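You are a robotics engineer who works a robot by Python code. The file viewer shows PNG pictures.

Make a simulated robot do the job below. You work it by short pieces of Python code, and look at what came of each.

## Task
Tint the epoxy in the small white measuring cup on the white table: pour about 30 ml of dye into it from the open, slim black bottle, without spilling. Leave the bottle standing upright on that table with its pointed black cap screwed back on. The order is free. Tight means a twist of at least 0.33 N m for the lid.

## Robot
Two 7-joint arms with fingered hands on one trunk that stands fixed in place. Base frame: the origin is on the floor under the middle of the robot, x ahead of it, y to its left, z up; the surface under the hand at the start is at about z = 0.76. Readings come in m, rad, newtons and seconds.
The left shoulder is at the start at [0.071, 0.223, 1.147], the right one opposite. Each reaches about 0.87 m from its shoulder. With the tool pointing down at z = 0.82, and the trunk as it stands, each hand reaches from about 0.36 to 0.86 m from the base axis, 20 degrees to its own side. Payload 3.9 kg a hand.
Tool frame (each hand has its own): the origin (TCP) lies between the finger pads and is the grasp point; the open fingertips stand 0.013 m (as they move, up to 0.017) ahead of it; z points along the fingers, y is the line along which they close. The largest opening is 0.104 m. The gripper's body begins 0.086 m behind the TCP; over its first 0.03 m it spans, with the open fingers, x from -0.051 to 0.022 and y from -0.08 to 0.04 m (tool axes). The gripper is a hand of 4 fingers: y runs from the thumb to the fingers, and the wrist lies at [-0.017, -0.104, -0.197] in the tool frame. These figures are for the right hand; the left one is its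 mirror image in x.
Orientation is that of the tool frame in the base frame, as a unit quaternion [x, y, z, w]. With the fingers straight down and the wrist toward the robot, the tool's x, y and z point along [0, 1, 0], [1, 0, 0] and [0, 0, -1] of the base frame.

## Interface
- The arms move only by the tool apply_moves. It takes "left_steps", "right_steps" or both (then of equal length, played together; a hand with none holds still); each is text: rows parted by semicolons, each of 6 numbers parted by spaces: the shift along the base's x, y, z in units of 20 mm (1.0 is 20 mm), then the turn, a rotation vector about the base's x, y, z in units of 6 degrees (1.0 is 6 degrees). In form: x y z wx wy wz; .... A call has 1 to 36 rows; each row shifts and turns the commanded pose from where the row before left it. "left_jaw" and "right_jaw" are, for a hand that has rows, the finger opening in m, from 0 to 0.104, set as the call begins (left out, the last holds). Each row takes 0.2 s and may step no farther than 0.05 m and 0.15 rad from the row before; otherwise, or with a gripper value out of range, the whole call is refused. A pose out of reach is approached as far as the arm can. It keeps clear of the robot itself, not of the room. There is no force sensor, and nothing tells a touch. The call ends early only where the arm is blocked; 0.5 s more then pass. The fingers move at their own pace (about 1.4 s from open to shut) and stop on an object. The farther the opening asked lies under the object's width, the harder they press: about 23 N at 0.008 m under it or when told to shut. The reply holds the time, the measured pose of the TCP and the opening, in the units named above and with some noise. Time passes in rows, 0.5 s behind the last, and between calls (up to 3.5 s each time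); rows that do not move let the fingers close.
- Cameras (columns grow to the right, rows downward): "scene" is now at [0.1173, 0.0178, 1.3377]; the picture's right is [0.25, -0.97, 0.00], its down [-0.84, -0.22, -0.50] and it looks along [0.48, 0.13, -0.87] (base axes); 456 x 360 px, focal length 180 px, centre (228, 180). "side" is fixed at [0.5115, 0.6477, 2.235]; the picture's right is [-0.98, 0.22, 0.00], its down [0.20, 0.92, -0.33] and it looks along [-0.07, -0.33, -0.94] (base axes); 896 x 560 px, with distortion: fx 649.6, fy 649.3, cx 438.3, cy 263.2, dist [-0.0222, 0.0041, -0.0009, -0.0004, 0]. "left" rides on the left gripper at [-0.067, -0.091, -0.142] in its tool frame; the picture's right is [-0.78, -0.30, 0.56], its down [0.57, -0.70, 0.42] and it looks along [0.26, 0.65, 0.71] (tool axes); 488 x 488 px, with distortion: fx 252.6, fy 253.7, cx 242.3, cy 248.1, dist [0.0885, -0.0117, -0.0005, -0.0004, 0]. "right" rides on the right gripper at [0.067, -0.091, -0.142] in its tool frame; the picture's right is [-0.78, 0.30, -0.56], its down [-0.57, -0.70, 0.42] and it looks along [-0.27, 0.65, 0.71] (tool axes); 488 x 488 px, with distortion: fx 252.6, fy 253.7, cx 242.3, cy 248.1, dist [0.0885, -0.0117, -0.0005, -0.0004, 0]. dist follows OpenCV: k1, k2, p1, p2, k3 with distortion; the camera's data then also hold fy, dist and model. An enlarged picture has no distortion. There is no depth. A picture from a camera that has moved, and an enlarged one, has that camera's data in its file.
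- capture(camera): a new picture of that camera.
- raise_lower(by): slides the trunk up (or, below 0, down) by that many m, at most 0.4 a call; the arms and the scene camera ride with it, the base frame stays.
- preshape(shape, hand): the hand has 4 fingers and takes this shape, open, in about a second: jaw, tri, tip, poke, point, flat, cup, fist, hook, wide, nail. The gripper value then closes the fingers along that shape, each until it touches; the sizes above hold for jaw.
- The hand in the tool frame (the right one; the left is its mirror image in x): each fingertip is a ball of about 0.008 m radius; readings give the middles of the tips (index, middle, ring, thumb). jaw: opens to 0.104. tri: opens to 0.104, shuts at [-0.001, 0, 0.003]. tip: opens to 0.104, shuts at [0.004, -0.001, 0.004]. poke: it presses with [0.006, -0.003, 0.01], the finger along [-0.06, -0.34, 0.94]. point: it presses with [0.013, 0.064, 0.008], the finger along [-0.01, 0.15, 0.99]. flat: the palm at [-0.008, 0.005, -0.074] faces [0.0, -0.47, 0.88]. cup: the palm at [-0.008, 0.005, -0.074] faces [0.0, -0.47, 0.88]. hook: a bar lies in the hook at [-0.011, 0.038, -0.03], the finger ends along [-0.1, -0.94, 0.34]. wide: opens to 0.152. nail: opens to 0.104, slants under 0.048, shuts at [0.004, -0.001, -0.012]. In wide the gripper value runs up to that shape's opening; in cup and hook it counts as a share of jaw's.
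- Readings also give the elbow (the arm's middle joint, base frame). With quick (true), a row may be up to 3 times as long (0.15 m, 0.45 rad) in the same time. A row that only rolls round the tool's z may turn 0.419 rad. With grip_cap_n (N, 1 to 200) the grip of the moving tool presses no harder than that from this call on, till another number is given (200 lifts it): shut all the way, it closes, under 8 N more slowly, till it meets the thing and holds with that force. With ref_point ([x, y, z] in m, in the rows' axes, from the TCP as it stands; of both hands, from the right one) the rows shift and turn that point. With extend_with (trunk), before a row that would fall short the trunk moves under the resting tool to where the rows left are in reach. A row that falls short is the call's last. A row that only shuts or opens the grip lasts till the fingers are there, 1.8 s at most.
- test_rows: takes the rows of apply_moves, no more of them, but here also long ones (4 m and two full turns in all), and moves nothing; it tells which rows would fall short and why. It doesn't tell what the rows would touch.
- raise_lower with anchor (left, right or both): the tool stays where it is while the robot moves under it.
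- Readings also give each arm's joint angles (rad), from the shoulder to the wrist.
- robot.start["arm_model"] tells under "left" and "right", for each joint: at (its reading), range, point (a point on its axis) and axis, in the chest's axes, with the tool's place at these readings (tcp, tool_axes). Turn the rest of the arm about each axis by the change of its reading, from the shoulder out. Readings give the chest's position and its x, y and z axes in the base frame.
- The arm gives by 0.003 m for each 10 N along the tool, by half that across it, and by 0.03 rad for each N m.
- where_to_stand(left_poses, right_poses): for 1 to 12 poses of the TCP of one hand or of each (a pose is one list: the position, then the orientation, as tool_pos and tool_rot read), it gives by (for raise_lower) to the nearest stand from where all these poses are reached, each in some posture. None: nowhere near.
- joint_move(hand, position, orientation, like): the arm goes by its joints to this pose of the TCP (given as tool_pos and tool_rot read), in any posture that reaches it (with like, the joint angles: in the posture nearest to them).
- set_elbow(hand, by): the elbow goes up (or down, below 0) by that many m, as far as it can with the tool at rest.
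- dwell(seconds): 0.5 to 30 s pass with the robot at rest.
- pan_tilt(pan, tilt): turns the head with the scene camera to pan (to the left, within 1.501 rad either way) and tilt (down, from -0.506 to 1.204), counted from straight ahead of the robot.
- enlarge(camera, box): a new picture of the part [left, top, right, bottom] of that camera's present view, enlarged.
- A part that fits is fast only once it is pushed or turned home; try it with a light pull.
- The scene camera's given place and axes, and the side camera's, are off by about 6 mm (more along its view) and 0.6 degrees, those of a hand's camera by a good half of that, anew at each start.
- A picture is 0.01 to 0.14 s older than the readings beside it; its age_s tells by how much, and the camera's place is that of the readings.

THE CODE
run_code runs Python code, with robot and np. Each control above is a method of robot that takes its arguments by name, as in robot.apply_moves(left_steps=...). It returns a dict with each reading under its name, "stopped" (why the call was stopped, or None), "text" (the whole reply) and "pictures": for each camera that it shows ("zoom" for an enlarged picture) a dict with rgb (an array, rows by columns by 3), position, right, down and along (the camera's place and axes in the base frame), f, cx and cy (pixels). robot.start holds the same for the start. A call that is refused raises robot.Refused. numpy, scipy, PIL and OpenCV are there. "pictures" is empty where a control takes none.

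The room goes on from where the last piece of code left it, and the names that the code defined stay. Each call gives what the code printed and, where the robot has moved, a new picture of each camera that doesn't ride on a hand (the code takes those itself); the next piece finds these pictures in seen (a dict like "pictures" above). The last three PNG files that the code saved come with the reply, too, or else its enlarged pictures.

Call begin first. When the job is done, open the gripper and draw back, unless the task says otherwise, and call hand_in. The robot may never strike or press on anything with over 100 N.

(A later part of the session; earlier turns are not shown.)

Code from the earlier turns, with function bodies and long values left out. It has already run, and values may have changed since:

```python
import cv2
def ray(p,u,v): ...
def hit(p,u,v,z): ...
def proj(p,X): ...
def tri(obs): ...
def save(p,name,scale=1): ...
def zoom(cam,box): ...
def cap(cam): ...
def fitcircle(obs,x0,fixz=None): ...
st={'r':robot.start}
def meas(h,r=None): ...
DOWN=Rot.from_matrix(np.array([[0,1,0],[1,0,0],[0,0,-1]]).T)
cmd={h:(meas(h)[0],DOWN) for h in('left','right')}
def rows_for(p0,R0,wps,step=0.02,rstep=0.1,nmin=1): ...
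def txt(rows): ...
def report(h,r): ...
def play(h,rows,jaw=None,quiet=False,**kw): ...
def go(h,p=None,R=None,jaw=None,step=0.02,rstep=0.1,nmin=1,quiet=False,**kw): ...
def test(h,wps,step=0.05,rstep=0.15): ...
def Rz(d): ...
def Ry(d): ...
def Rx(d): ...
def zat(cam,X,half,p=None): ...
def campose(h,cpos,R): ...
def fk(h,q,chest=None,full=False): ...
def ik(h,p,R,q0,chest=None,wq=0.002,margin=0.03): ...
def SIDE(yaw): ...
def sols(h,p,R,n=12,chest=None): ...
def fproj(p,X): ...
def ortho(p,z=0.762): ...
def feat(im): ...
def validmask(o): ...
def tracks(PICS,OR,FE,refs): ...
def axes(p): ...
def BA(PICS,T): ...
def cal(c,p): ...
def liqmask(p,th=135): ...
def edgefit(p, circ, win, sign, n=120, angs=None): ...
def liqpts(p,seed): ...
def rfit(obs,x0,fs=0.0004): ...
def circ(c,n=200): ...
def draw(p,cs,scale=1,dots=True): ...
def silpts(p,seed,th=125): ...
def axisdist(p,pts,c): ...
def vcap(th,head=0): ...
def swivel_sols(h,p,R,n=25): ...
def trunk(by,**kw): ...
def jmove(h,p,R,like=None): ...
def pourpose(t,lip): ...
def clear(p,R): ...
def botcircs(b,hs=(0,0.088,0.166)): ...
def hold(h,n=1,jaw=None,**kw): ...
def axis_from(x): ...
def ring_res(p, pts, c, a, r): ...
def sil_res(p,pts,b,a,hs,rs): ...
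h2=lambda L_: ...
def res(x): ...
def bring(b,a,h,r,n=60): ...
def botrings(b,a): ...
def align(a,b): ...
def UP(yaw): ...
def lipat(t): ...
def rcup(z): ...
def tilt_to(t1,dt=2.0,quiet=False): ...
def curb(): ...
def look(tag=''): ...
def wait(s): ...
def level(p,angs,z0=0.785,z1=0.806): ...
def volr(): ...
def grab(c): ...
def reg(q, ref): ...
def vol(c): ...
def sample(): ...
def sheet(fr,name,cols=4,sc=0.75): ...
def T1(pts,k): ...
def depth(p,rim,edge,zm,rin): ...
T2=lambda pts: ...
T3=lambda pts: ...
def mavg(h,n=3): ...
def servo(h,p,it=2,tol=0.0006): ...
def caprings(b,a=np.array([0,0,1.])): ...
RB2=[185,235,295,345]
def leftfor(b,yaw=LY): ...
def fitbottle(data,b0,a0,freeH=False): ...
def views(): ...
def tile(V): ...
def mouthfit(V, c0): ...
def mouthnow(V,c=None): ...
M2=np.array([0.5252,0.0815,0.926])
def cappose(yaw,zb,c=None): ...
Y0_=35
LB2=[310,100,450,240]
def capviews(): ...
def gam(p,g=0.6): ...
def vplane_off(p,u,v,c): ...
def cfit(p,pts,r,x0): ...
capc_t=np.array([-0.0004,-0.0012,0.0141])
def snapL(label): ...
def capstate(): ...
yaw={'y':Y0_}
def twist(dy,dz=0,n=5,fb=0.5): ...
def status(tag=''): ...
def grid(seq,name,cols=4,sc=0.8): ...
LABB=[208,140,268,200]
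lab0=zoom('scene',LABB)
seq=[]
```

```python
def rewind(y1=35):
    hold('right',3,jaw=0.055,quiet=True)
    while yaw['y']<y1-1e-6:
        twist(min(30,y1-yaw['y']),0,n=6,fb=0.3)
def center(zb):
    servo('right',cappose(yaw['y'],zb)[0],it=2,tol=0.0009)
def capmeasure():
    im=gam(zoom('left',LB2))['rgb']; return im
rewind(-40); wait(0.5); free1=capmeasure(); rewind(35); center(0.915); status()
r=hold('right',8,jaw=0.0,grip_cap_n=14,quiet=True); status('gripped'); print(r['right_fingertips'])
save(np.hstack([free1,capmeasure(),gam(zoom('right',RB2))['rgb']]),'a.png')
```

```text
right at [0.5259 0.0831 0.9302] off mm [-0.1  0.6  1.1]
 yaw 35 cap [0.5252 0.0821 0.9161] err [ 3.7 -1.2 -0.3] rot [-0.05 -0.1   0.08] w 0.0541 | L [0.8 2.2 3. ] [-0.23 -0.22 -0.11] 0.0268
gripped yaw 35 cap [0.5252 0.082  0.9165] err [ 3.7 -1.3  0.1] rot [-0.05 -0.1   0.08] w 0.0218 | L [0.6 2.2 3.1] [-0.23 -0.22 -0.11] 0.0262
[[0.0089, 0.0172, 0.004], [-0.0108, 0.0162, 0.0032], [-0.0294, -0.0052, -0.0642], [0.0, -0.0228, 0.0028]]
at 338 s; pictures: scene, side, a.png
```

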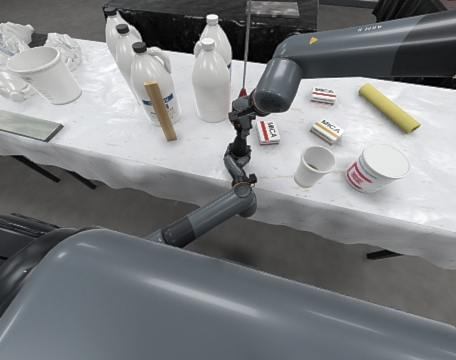

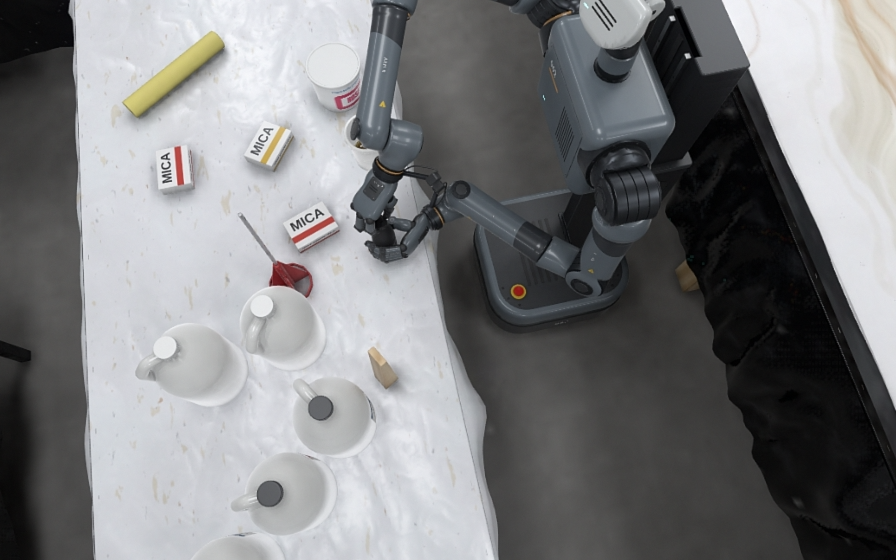

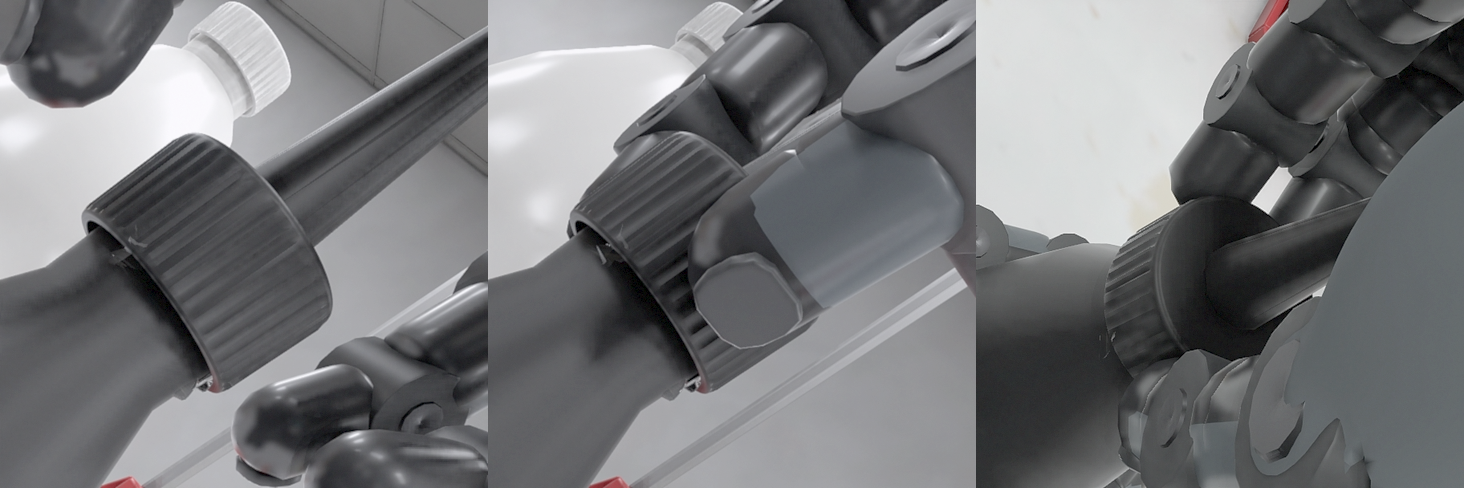

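```python
RB3=[195,265,275,335]
def ribs():
    z=zoom('right',RB3); return z
def lab(im,t):
    im=np.asarray(im).astype(np.uint8).copy(); cv2.putText(im,t,(5,475),0,1,(255,0,0),2); return im
go('right',cmd['right'][0]+[0,0,-0.001],quiet=True)
seq=[snapL('35')];seqR=[lab(gam(ribs(),0.5)['rgb'],'35')]
for i in range(9):
    twist(-15,-0.0001,fb=0.3); status(); seq.append(snapL('%d'%yaw['y'])); seqR.append(lab(gam(ribs(),0.5)['rgb'],'%d'%yaw['y']))
    print('     tips',np.round(np.array(st['r']['right_fingertips'])[[0,1,3]]*1000,1).tolist())
grid(seq,'a.png',5,0.7); grid(seqR,'c.png',5,0.7); save(np.hstack([gam(lab0)['rgb'],gam(zoom('scene',LABB))['rgb']]),'b.png',1.2)
```

```text
yaw 20 cap [0.5256 0.0817 0.9157] err [ 4.3 -1.8  0.4] rot [ 0.35 -0.1   0.36] w 0.0222 | L [0.7 2.2 3. ] [-0.23 -0.22 -0.11] 0.0262
     tips [[8.9, 17.2, 4.0], [-10.8, 16.2, 3.2], [0.0, -22.8, 2.8]]
 yaw 5 cap [0.524  0.082  0.9156] err [ 2.9 -1.3  0.4] rot [0.08 0.08 0.27] w 0.0218 | L [0.6 2.4 3. ] [-0.31 -0.21 -0.19] 0.0263
     tips [[8.9, 17.2, 4.0], [-10.8, 16.2, 3.2], [0.0, -22.8, 2.8]]
 yaw -10 cap [0.5235 0.0819 0.9145] err [ 1.9 -1.4 -0.6] rot [ 0.24 -0.1   0.34] w 0.0218 | L [0.7 2.4 2.9] [-0.31 -0.21 -0.19] 0.0266
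     tips [[8.9, 17.2, 4.0], [-10.8, 16.2, 3.2], [-0.1, -23.2, 2.4]]
 yaw -25 cap [0.5252 0.0812 0.9149] err [ 3.1 -1.9 -0.1] rot [ 0.06 -0.1   0.41] w 0.0212 | L [-0.2  2.2  2.1] [-0.3  -0.13 -0.2 ] 0.0266
     tips [[8.9, 17.2, 4.0], [-10.8, 16.2, 3.2], [0.1, -24.6, 3.1]]
 yaw -40 cap [0.5249 0.0811 0.915 ] err [ 2.9 -2.1  0.1] rot [0.21 0.1  0.05] w 0.022 | L [-0.3  2.1  2.1] [-0.13 -0.07 -0.19] 0.0266
     tips [[8.9, 17.2, 4.0], [-11.2, 16.4, 4.0], [0.3, -22.9, 3.0]]
 yaw -55 cap [0.5251 0.0815 0.9146] err [ 3.1 -1.8 -0.2] rot [0.18 0.18 0.17] w 0.0212 | L [-0.2  2.2  2.1] [-0.29 -0.05 -0.19] 0.0264
     tips [[8.9, 17.2, 4.0], [-11.1, 15.6, 4.3], [0.3, -22.9, 3.0]]
 yaw -70 cap [0.5266 0.0822 0.9139] err [ 4.5 -1.1 -0.8] rot [0.11 0.02 0.39] w 0.0211 | L [-0.3  1.9  2.3] [-0.29  0.03 -0.36] 0.0264
     tips [[8.9, 17.2, 4.0], [-11.7, 17.5, 4.0], [-2.6, -22.7, 3.6]]
 yaw -85 cap [0.5252 0.0817 0.9143] err [ 3.5 -1.3 -0.3] rot [-0.12  0.11  0.62] w 0.0212 | L [0.1 2.  2.1] [-0.31 -0.13 -0.68] 0.0259
     tips [[8.9, 17.2, 4.0], [-11.7, 17.5, 4.0], [-2.6, -22.7, 3.6]]
 yaw -100 cap [0.5262 0.0819 0.9133] err [ 4.5 -1.1 -1.2] rot [-0.33  0.14  0.24] w 0.0211 | L [-0.2  2.5  3. ] [-0.31 -0.13 -0.52] 0.0256
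     tips [[7.9, 14.4, 3.9], [-10.2, 17.9, 4.1], [4.0, -21.9, 3.3]]
at 352 s; pictures: scene, side, a.png, c.png, b.png
```

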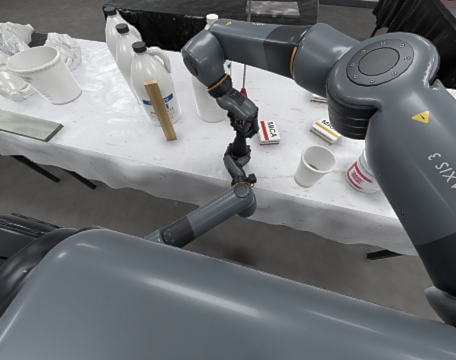

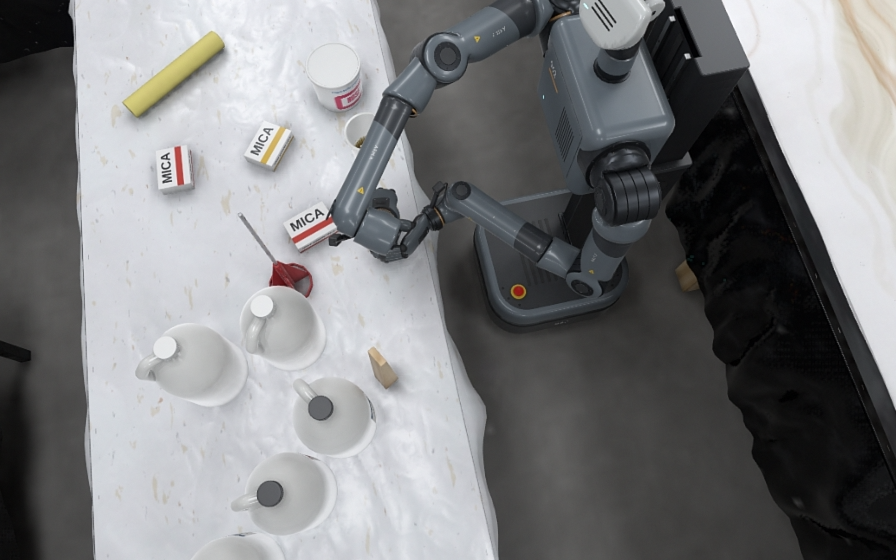

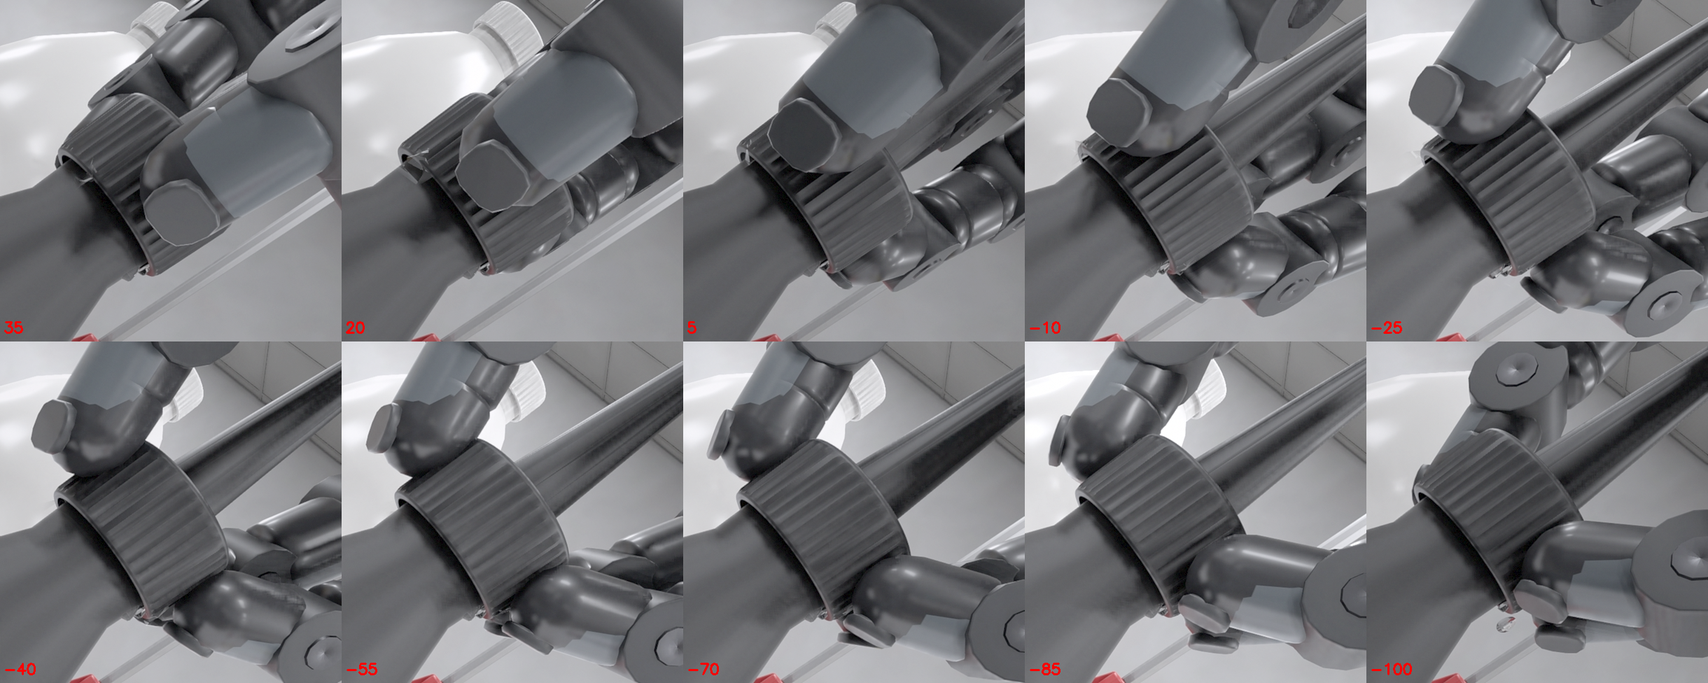

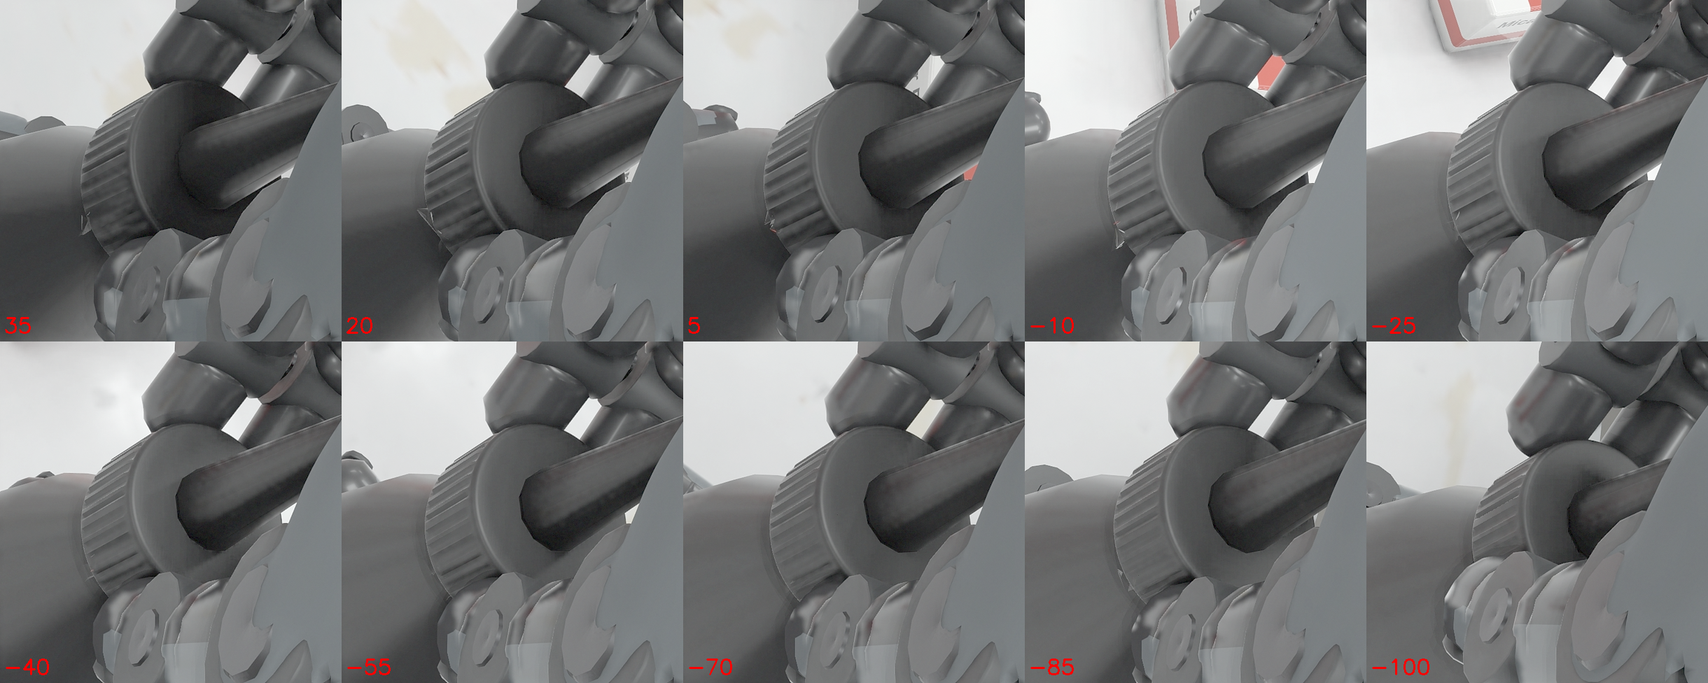

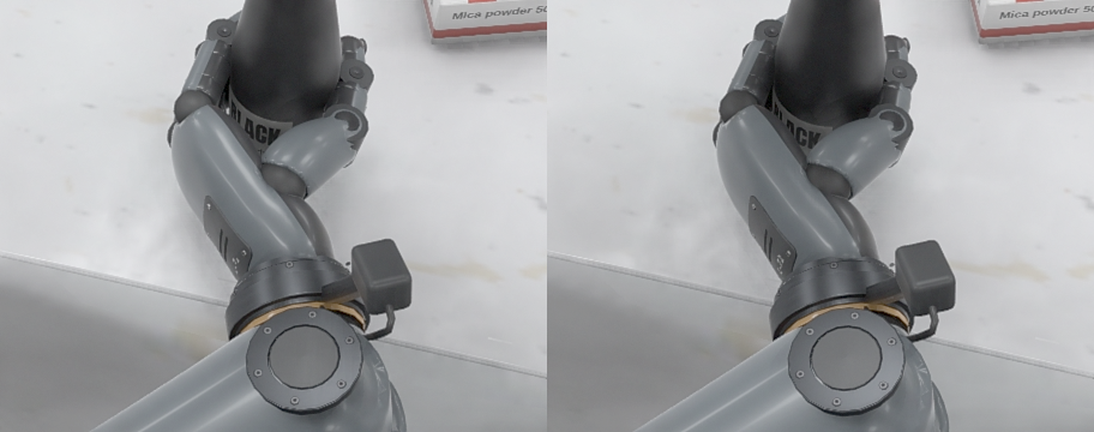

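```python
rewind(-20); wait(1); status('free')
W=capviews(); save(gam(W[0]),'a.png',2); save(gam(W[1]),'b.png',2); save(tile([gam(w) for w in W[2:]]),'c.png')
print(st['r']['right_fingertips'],st['r']['left_fingertips'])
```

```text
free yaw -20 cap [0.5251 0.0819 0.9146] err [ 4.1 -1.1  0. ] rot [-0.25 -0.04  0.21] w 0.0544 | L [0.2 2.2 3.1] [-0.3  -0.13 -0.2 ] 0.0254
[[0.0099, 0.0347, 0.0044], [-0.0107, 0.0352, 0.0033], [-0.0301, -0.0068, -0.0533], [0.0003, -0.0371, 0.0031]] [[-0.0082, 0.0181, 0.0021], [0.0112, 0.0144, 0.0006], [0.0314, 0.0172, -0.0012], [0.0009, -0.0137, 0.0008]]
at 361 s; pictures: scene, side, a.png, b.png, c.png
```

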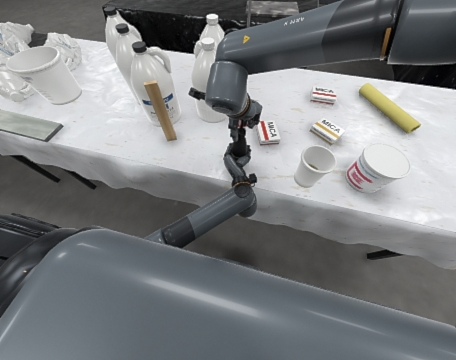

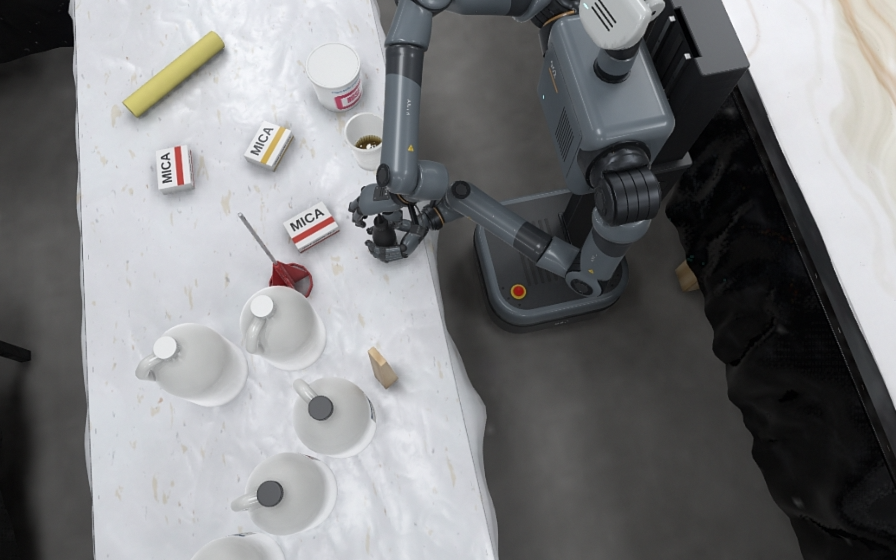

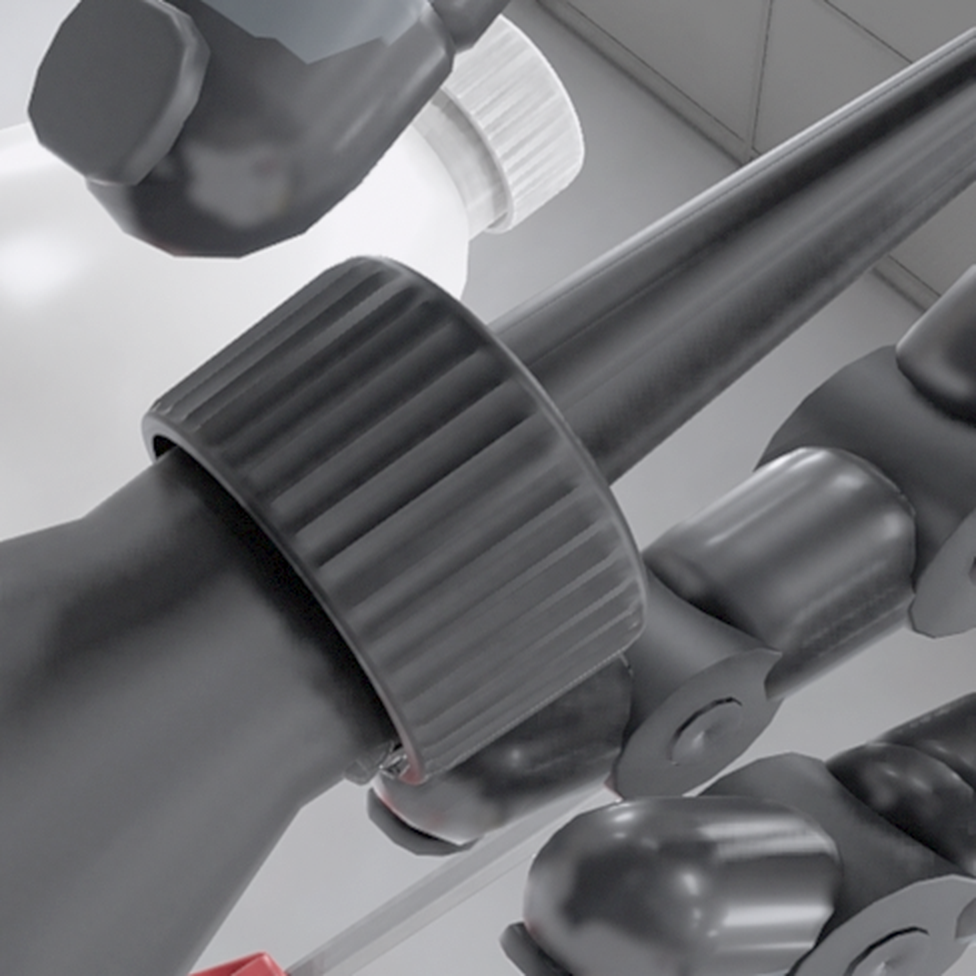

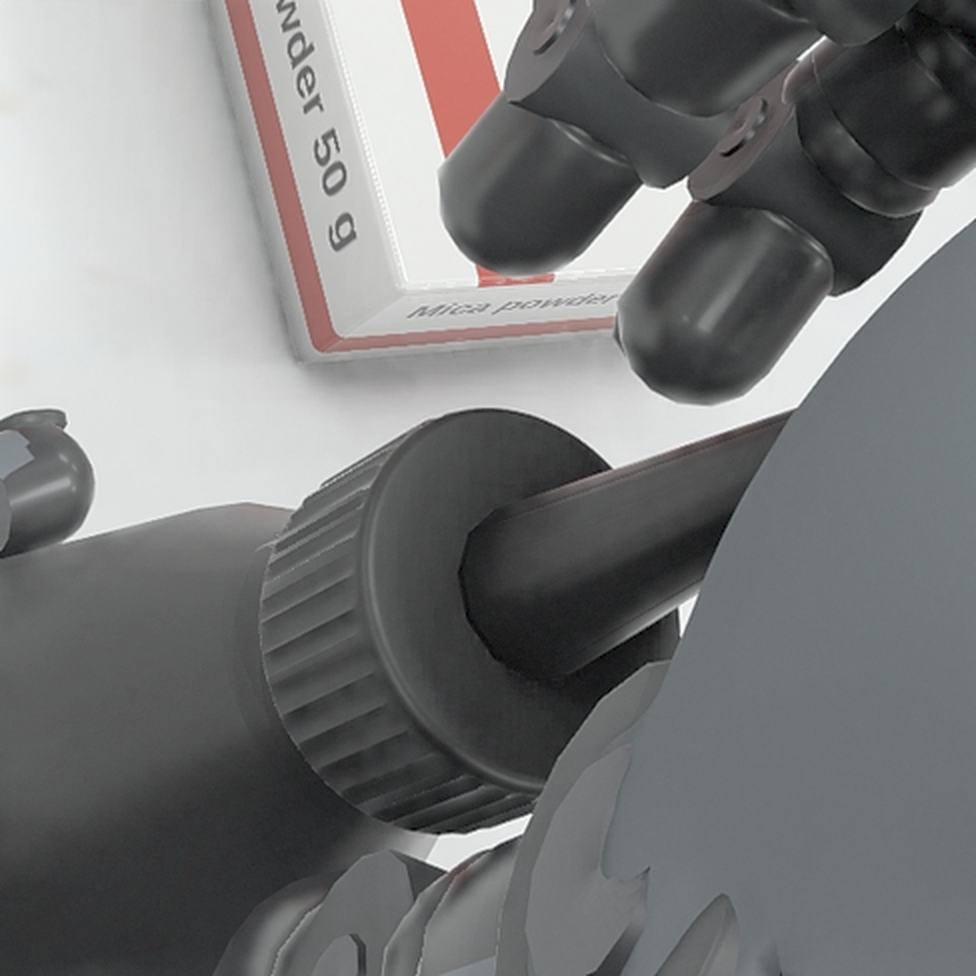

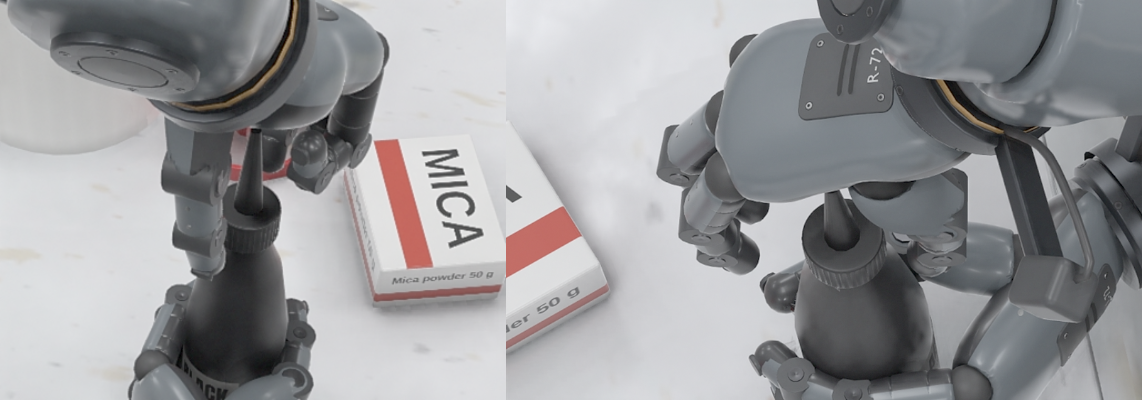

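```python
pm,Rm=meas('right'); zt=pm[2]-0.001
dv=hit(W[1],(485-8)/2,(560+36)/2,zt)-hit(W[1],485/2,560/2,zt); print('shift',dv)
M2=capstate()+dv; M2[2]=0.926; print(M2)
capc_t=np.array([-0.0006,-0.0010,0.0141])
go('right',cmd['right'][0]+(cappose(yaw['y'],0.9128)[0]-pm),nmin=2,quiet=True); center(0.9128)
# rib strip in the left camera, unrolled by angle
def strip(p,c,z0,z1,r,angs):
    zz=np.linspace(z0,z1,24); A,Z=np.meshgrid(np.radians(angs),zz)
    u,v=fproj(p,np.stack([c[0]+r*np.cos(A),c[1]+r*np.sin(A),Z],-1))
    g=np.asarray(p['rgb']).astype(np.float32).mean(2)
    return cv2.remap(g,(u-.5).astype(np.float32),(v-.5).astype(np.float32),cv2.INTER_LINEAR)
pLref=cal('left',zoom('left',LB2))
lowrim=h2([(143,428),(160,408),(200,430),(265,505),(340,615),(400,715),(420,775)])
cc,_=cfit(pLref,lowrim,0.015,np.r_[M2[:2],0.916]); print(cc)
ANGS=np.arange(150,260,0.25)
def ribstrip():
    q=dict(pLref); q['rgb']=zoom('left',LB2)['rgb']; return strip(q,cc,cc[2]+0.003,cc[2]+0.012,0.015,ANGS),q
s0,q=ribstrip(); pr=s0.mean(0); pr=pr-cv2.GaussianBlur(pr[None],(0,0),16)[0]
amp=[abs(np.sum(pr*np.exp(1j*N*np.radians(ANGS)))) for N in range(20,60)]; NR=20+int(np.argmax(amp)); print('ribs',NR,np.round(amp))
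save(draw(gam(q),[bring(cc,np.array([0,0,1.]),0,.015),bring(cc,np.array([0,0,1.]),.015,.015)],2),'a.png'); save(np.clip(s0*3,0,255),'b.png',3); save(gam(zoom('right',RB2)),'c.png')
```

```text
shift [-0.0031  0.0007  0.    ]
[0.5221 0.0826 0.926 ]
right at [0.5234 0.0823 0.9263] off mm [ 0.3 -0.5 -0.6]
[0.5189 0.0799 0.9156]
ribs 38 [ 218.  228.  249.  228.  170.  251.  384.  404.  296.  231.  316.  336.
  249.  123.  151.  559. 1123. 1634. 1870. 1727. 1279.  738.  325.  126.
   37.  164.  263.  289.  267.  221.  187.  215.  245.  205.  112.   40.
  100.  202.  288.  291.]
at 364 s; pictures: scene, side, a.png, b.png, c.png
```

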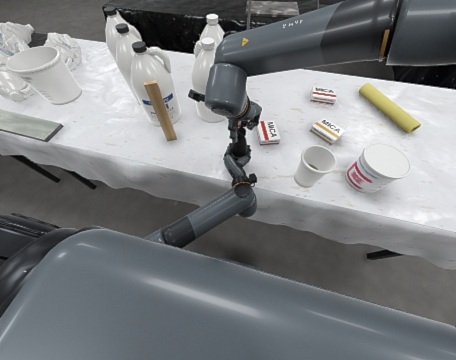

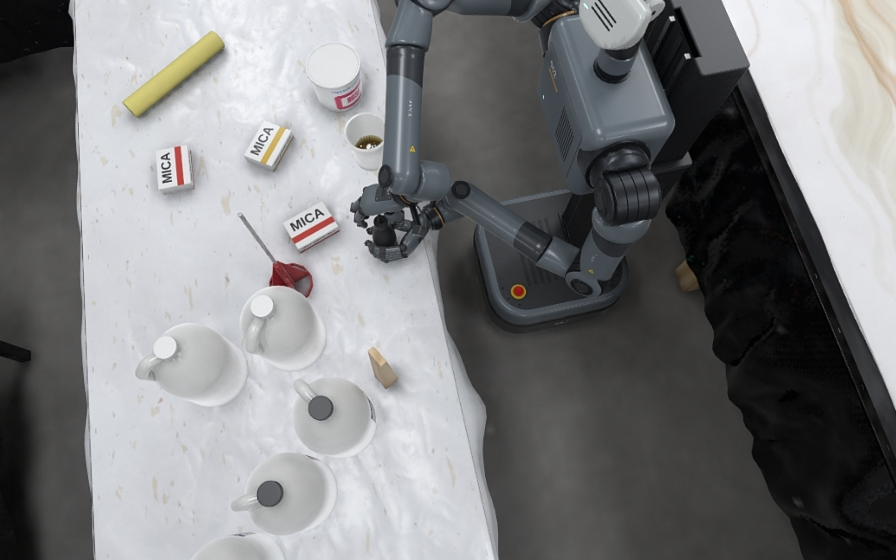

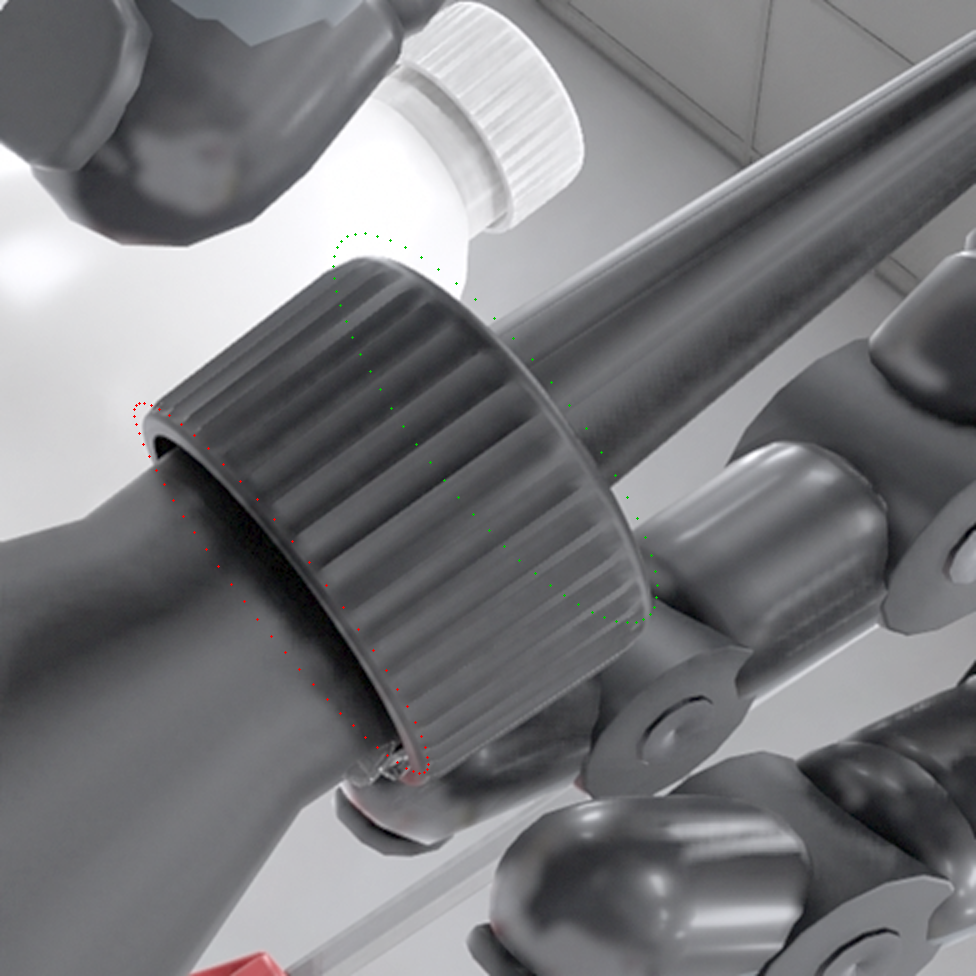

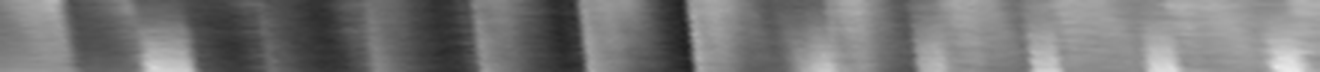

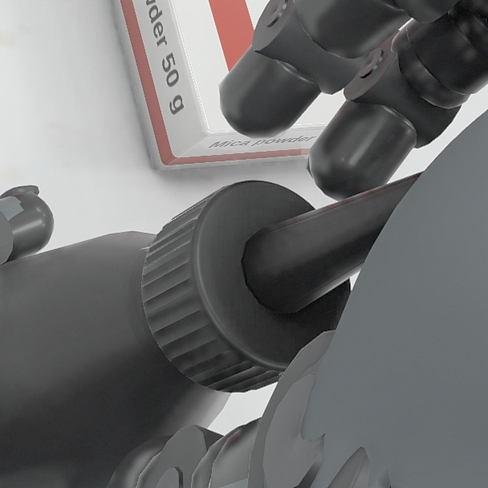

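```python
LBL=[222,140,252,164]
def yawerr(h):
    p,R=meas(h); return np.degrees((R*cmd[h][1].inv()).as_rotvec())[2]
def phase(s):
    pr=s.mean(0); pr=pr-cv2.GaussianBlur(pr[None],(0,0),16)[0]; w=np.hanning(200); k=slice(80,280)
    return np.angle(np.sum(w*pr[k]*np.exp(1j*38*np.radians(ANGS[k]))))
def sil(q):
    # sideways place of the neck (mm) from its two outlines just under the cap
    g=cv2.GaussianBlur(np.asarray(q['rgb']).astype(np.float32).mean(2),(0,0),0.8); n=np.array([-0.4037,0.9149,0]); out=[]
    t=np.linspace(0.02,0.006,280); X=np.r_[cc[:2],cc[2]-0.004]+np.outer(t,n); u,v=fproj(q,X)
    pr=cv2.remap(g,(u-.5).astype(np.float32)[None],(v-.5).astype(np.float32)[None],cv2.INTER_LINEAR)[0]
    return t[np.argmin(np.diff(pr))]*1000
KY=[];TL=[];IMS=[]
def rec():
    s,q=ribstrip(); ph_=phase(s); l=zoom('scene',[205,125,265,185]); r=st['r']
    TL.append([yaw['y'],ph_,sil(q),yawerr('right'),yawerr('left')]); KY.append(s[::2]); IMS.append((q['rgb'],l['rgb']))
    A=np.array(TL); rot=np.degrees(np.unwrap(A[:,1])-A[0,1])/38
    print('yaw %.1f cap %.1f neck %.2f Rerr %.2f Lerr %.2f'%(yaw['y'],rot[-1],A[-1,2],A[-1,3],A[-1,4]),'w',r['right_width'],np.round(np.array(r['right_fingertips'])[[0,1,3],:2]*1000,1).tolist(),'pos err',np.round((meas('right')[0]-cmd['right'][0])*1000,1))
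rec()
hold('right',8,jaw=0.0,grip_cap_n=8,quiet=True); rec(); hold('right',5,jaw=0.0,grip_cap_n=200,quiet=True); rec()
for i in range(12):
    twist(-2.5,0,n=2,fb=0); rec()
save(np.clip(np.vstack(KY)*3,0,255),'a.png',3)
grid([lab(gam({'rgb':IMS[i][0]})['rgb'],str(TL[i][0])) for i in (0,2,6,8,10,12,13,14)],'b.png',4,0.8)
save(np.hstack([gam({'rgb':IMS[i][1]})['rgb'][120:300,170:330] for i in (0,2,6,10,14)]),'c.png',2)
```

```text
yaw -20.0 cap 0.0 neck 11.37 Rerr 0.21 Lerr -0.20 w 0.0544 [[9.9, 34.7], [-10.7, 35.2], [0.3, -37.1]] pos err [ 4.4 -1.5 -0.5]
yaw -20.0 cap -0.1 neck 11.57 Rerr 0.21 Lerr -0.20 w 0.0233 [[7.8, 19.3], [-10.7, 17.8], [0.6, -21.9]] pos err [ 4.5 -1.5 -0.6]
yaw -20.0 cap -1.0 neck 11.72 Rerr 0.21 Lerr -0.20 w 0.02 [[8.0, 17.6], [-11.5, 16.5], [0.6, -21.9]] pos err [ 4.5 -1.5 -0.5]
yaw -22.5 cap -0.4 neck 11.47 Rerr 0.33 Lerr -0.28 w 0.0196 [[8.0, 17.6], [-11.5, 16.5], [-1.6, -21.1]] pos err [ 4.9 -1.5 -0.5]
yaw -25.0 cap -0.2 neck 11.42 Rerr 0.50 Lerr -0.44 w 0.019 [[8.4, 17.5], [-11.5, 16.5], [-1.6, -21.1]] pos err [ 4.8 -1.1 -0.5]
yaw -27.5 cap 0.2 neck 11.27 Rerr 0.43 Lerr -0.52 w 0.019 [[8.4, 17.5], [-11.5, 16.5], [-2.4, -21.9]] pos err [ 3.9 -2.4  0. ]
yaw -30.0 cap -0.8 neck 11.37 Rerr 0.67 Lerr -0.52 w 0.0192 [[8.4, 17.5], [-10.6, 18.1], [-2.4, -21.9]] pos err [ 3.7 -1.8 -0.2]
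yaw -32.5 cap -4.5 neck 11.72 Rerr 0.91 Lerr -0.68 w 0.0192 [[8.4, 17.5], [-10.6, 18.1], [-0.3, -21.7]] pos err [ 4.9 -1.4  0.8]
yaw -35.0 cap -7.4 neck 11.72 Rerr 0.79 Lerr -0.68 w 0.0193 [[8.4, 17.5], [-11.2, 17.3], [0.0, -21.7]] pos err [ 5.  -1.7  0.8]
yaw -37.5 cap -2.7 neck 12.12 Rerr 0.99 Lerr -0.93 w 0.0193 [[8.4, 17.5], [-11.2, 17.3], [0.0, -21.7]] pos err [ 4.6 -1.5  0.9]
yaw -40.0 cap -6.7 neck 12.57 Rerr 1.08 Lerr -1.01 w 0.0192 [[8.4, 17.5], [-11.2, 17.3], [0.0, -21.7]] pos err [ 4.7 -1.6  0.8]
yaw -42.5 cap -8.6 neck 12.37 Rerr 1.02 Lerr -1.01 w 0.0192 [[8.4, 17.5], [-11.2, 17.3], [0.0, -21.7]] pos err [ 5.2 -2.   0.4]
yaw -45.0 cap -10.6 neck 12.37 Rerr 0.80 Lerr -1.01 w 0.0192 [[8.4, 17.5], [-10.8, 17.8], [0.0, -21.7]] pos err [ 5.1 -1.1 -0.2]
yaw -47.5 cap -9.0 neck 12.12 Rerr 0.93 Lerr -0.85 w 0.0189 [[8.2, 16.5], [-10.8, 17.8], [3.6, -21.2]] pos err [ 5.5 -0.9 -0.3]
yaw -50.0 cap -9.9 neck 12.27 Rerr 0.86 Lerr -0.68 w 0.0195 [[8.2, 16.5], [-10.8, 17.8], [0.7, -20.9]] pos err [ 5.2 -1.   0.5]
at 380 s; pictures: scene, side, a.png, b.png, c.png
```

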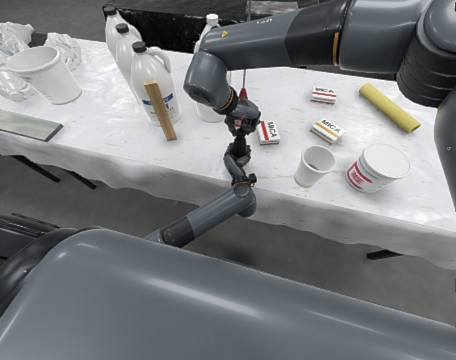

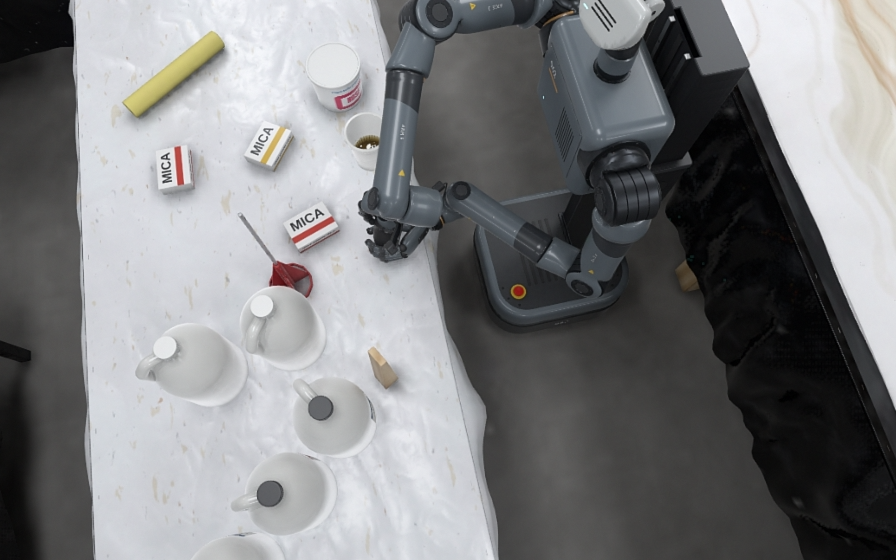

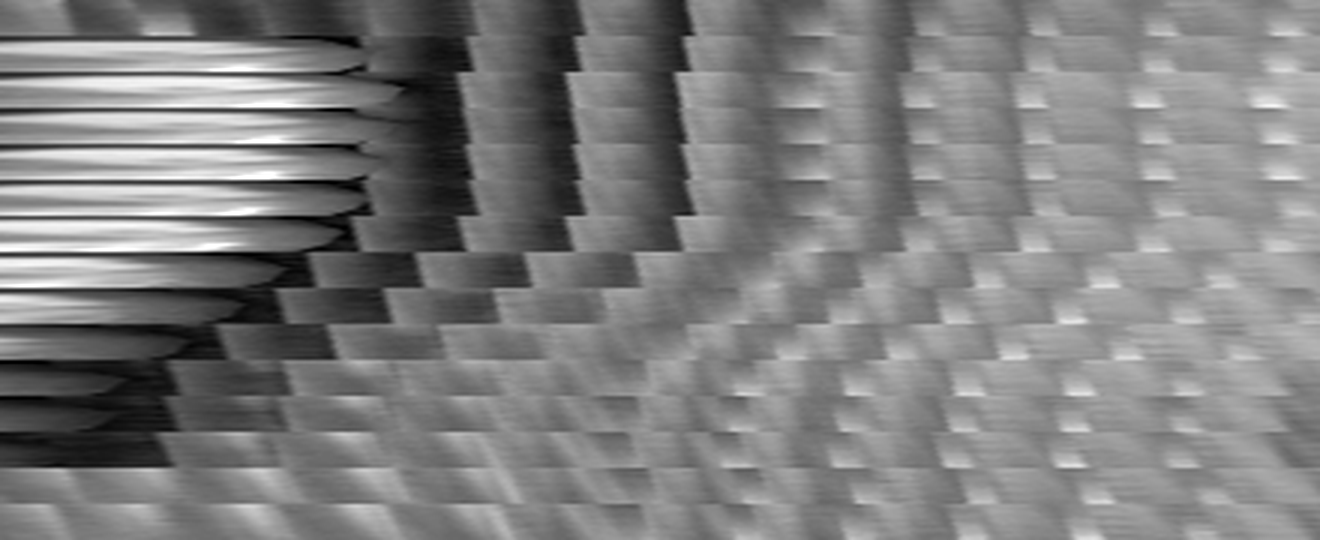

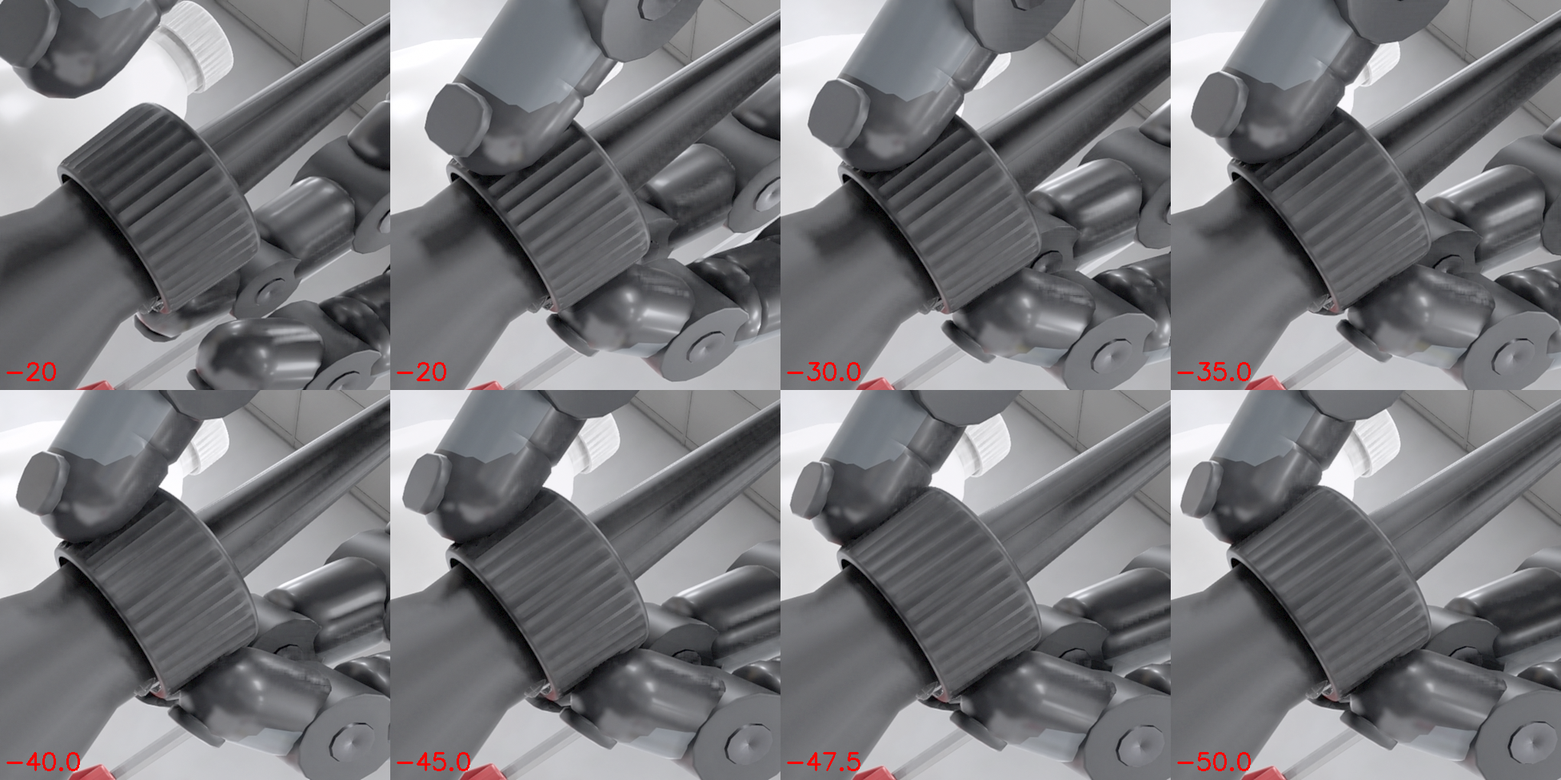

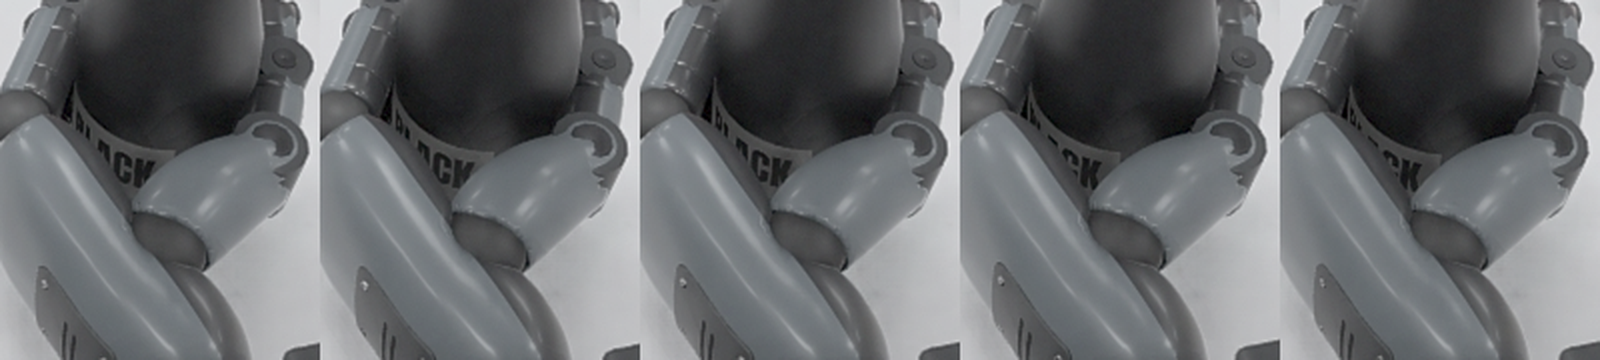

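```python
rewind(-20); wait(1); status('free')
z=cal('right',zoom('right',RB2)); save(gam(z),'d.png')
# cap place from the nozzle foot / rim, by matching against the last free view
g0=np.asarray(W[1]['rgb']).astype(np.float32).mean(2); g1=np.asarray(z['rgb']).astype(np.float32).mean(2)
m0=(g0<130).astype(np.float32); m1=(g1<130).astype(np.float32)
def capxy(p,c0):
    g=cv2.GaussianBlur(np.asarray(p['rgb']).astype(np.float32).mean(2),(0,0),0.7); return g
zs=cal('side',zoom('side',[325,180,430,250]))
a=np.asarray(W[3]['rgb']).astype(np.float32).mean(2)[330:420,415:545]; b=np.asarray(zs['rgb']).astype(np.float32).mean(2)[300:450,385:575]
m=cv2.matchTemplate(b,a,cv2.TM_CCOEFF_NORMED); _,mx,_,loc=cv2.minMaxLoc(m); print(mx,loc)
dv=hit(zs,480+loc[0]-30,375+loc[1]-30,0.925)-hit(zs,480,375,0.925); print('bottle moved',dv)
M2=M2+dv; center(0.9128)
KY=[];TL=[];IMS=[]
rec(); hold('right',8,jaw=0.0,grip_cap_n=8,quiet=True); hold('right',5,jaw=0.0,grip_cap_n=200,quiet=True); rec()
for i in range(10):
    twist(-2.5,0,n=2,fb=0); rec()
hold('right',4,jaw=0.055,quiet=True); wait(0.5); rec()
save(np.clip(np.vstack(KY)*3,0,255),'a.png',3)
grid([lab(gam({'rgb':IMS[i][0]})['rgb'],str(TL[i][0])) for i in (0,1,4,6,8,10,11,12)],'b.png',4,0.8)
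save(np.hstack([gam({'rgb':IMS[i][1]})['rgb'][120:300,170:330] for i in (0,1,6,11,12)]),'c.png',2)
```

```text
free yaw -20.0 cap [0.522  0.0813 0.9135] err [ 4.3 -2.   0.8] rot [-0.04  0.25  0.05] w 0.0545 | L [0.1 1.1 2.5] [-0.29 -0.05 -0.19] 0.0256
0.9240843057632446 (35, 27)
bottle moved [-0.0015 -0.0006  0.    ]
right at [0.5221 0.0817 0.9274] off mm [ 0.4 -0.5  0.5]
yaw -20.0 cap 0.0 neck 12.22 Rerr 0.05 Lerr -0.20 w 0.0545 [[9.5, 34.9], [-11.4, 34.7], [0.2, -37.1]] pos err [ 4.1 -1.2  0.7]
yaw -20.0 cap 0.4 neck 12.17 Rerr 0.05 Lerr -0.20 w 0.0221 [[8.5, 18.1], [-11.4, 16.2], [0.3, -22.2]] pos err [ 4.1 -1.3  0.4]
yaw -22.5 cap 0.7 neck 12.12 Rerr 0.23 Lerr -0.20 w 0.022 [[8.5, 18.1], [-11.5, 16.8], [0.3, -22.2]] pos err [ 4.5 -1.3  0.6]
yaw -25.0 cap -0.6 neck 12.37 Rerr 0.25 Lerr -0.36 w 0.0217 [[8.5, 18.1], [-11.5, 16.8], [-0.7, -22.1]] pos err [4.  0.  0.3]
yaw -27.5 cap 0.7 neck 12.02 Rerr 0.27 Lerr -0.51 w 0.0195 [[7.9, 17.4], [-11.3, 16.9], [-1.5, -21.9]] pos err [ 4.9 -1.2  1.3]
yaw -30.0 cap 1.5 neck 11.82 Rerr 0.41 Lerr -0.44 w 0.0188 [[7.7, 16.7], [-11.3, 16.9], [-1.5, -21.9]] pos err [ 4.9 -1.6  0.7]
yaw -32.5 cap 0.4 neck 11.92 Rerr 0.40 Lerr -0.60 w 0.0188 [[7.7, 16.7], [-11.3, 16.9], [-1.5, -21.9]] pos err [ 4.7 -1.5  0.7]
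yaw -35.0 cap 0.4 neck 11.82 Rerr 0.79 Lerr -0.68 w 0.0191 [[7.7, 16.7], [-11.3, 16.9], [-1.5, -21.9]] pos err [ 5.  -1.9  0.5]
yaw -37.5 cap -2.1 neck 12.27 Rerr 0.84 Lerr -0.85 w 0.0189 [[7.7, 16.7], [-11.3, 16.9], [-1.2, -22.0]] pos err [ 4.8 -1.4  0.4]
yaw -40.0 cap -4.3 neck 12.47 Rerr 1.18 Lerr -1.01 w 0.0187 [[7.7, 16.7], [-11.3, 16.9], [-1.9, -22.2]] pos err [ 4.9 -1.   0.4]
yaw -42.5 cap -7.6 neck 13.08 Rerr 1.27 Lerr -1.01 w 0.0187 [[7.7, 16.7], [-11.3, 16.9], [-0.9, -21.7]] pos err [4.6 0.2 1.6]
yaw -45.0 cap -6.3 neck 13.08 Rerr 1.05 Lerr -1.01 w 0.0187 [[8.4, 16.1], [-11.1, 15.6], [1.0, -22.8]] pos err [ 4.4 -0.7  0. ]
yaw -45.0 cap -2.3 neck 12.67 Rerr -0.08 Lerr -0.27 w 0.0546 [[10.7, 35.5], [-10.6, 36.9], [-0.1, -35.3]] pos err [ 4.7 -1.4 -0.5]
at 406 s; pictures: scene, side, a.png, b.png, c.png
```

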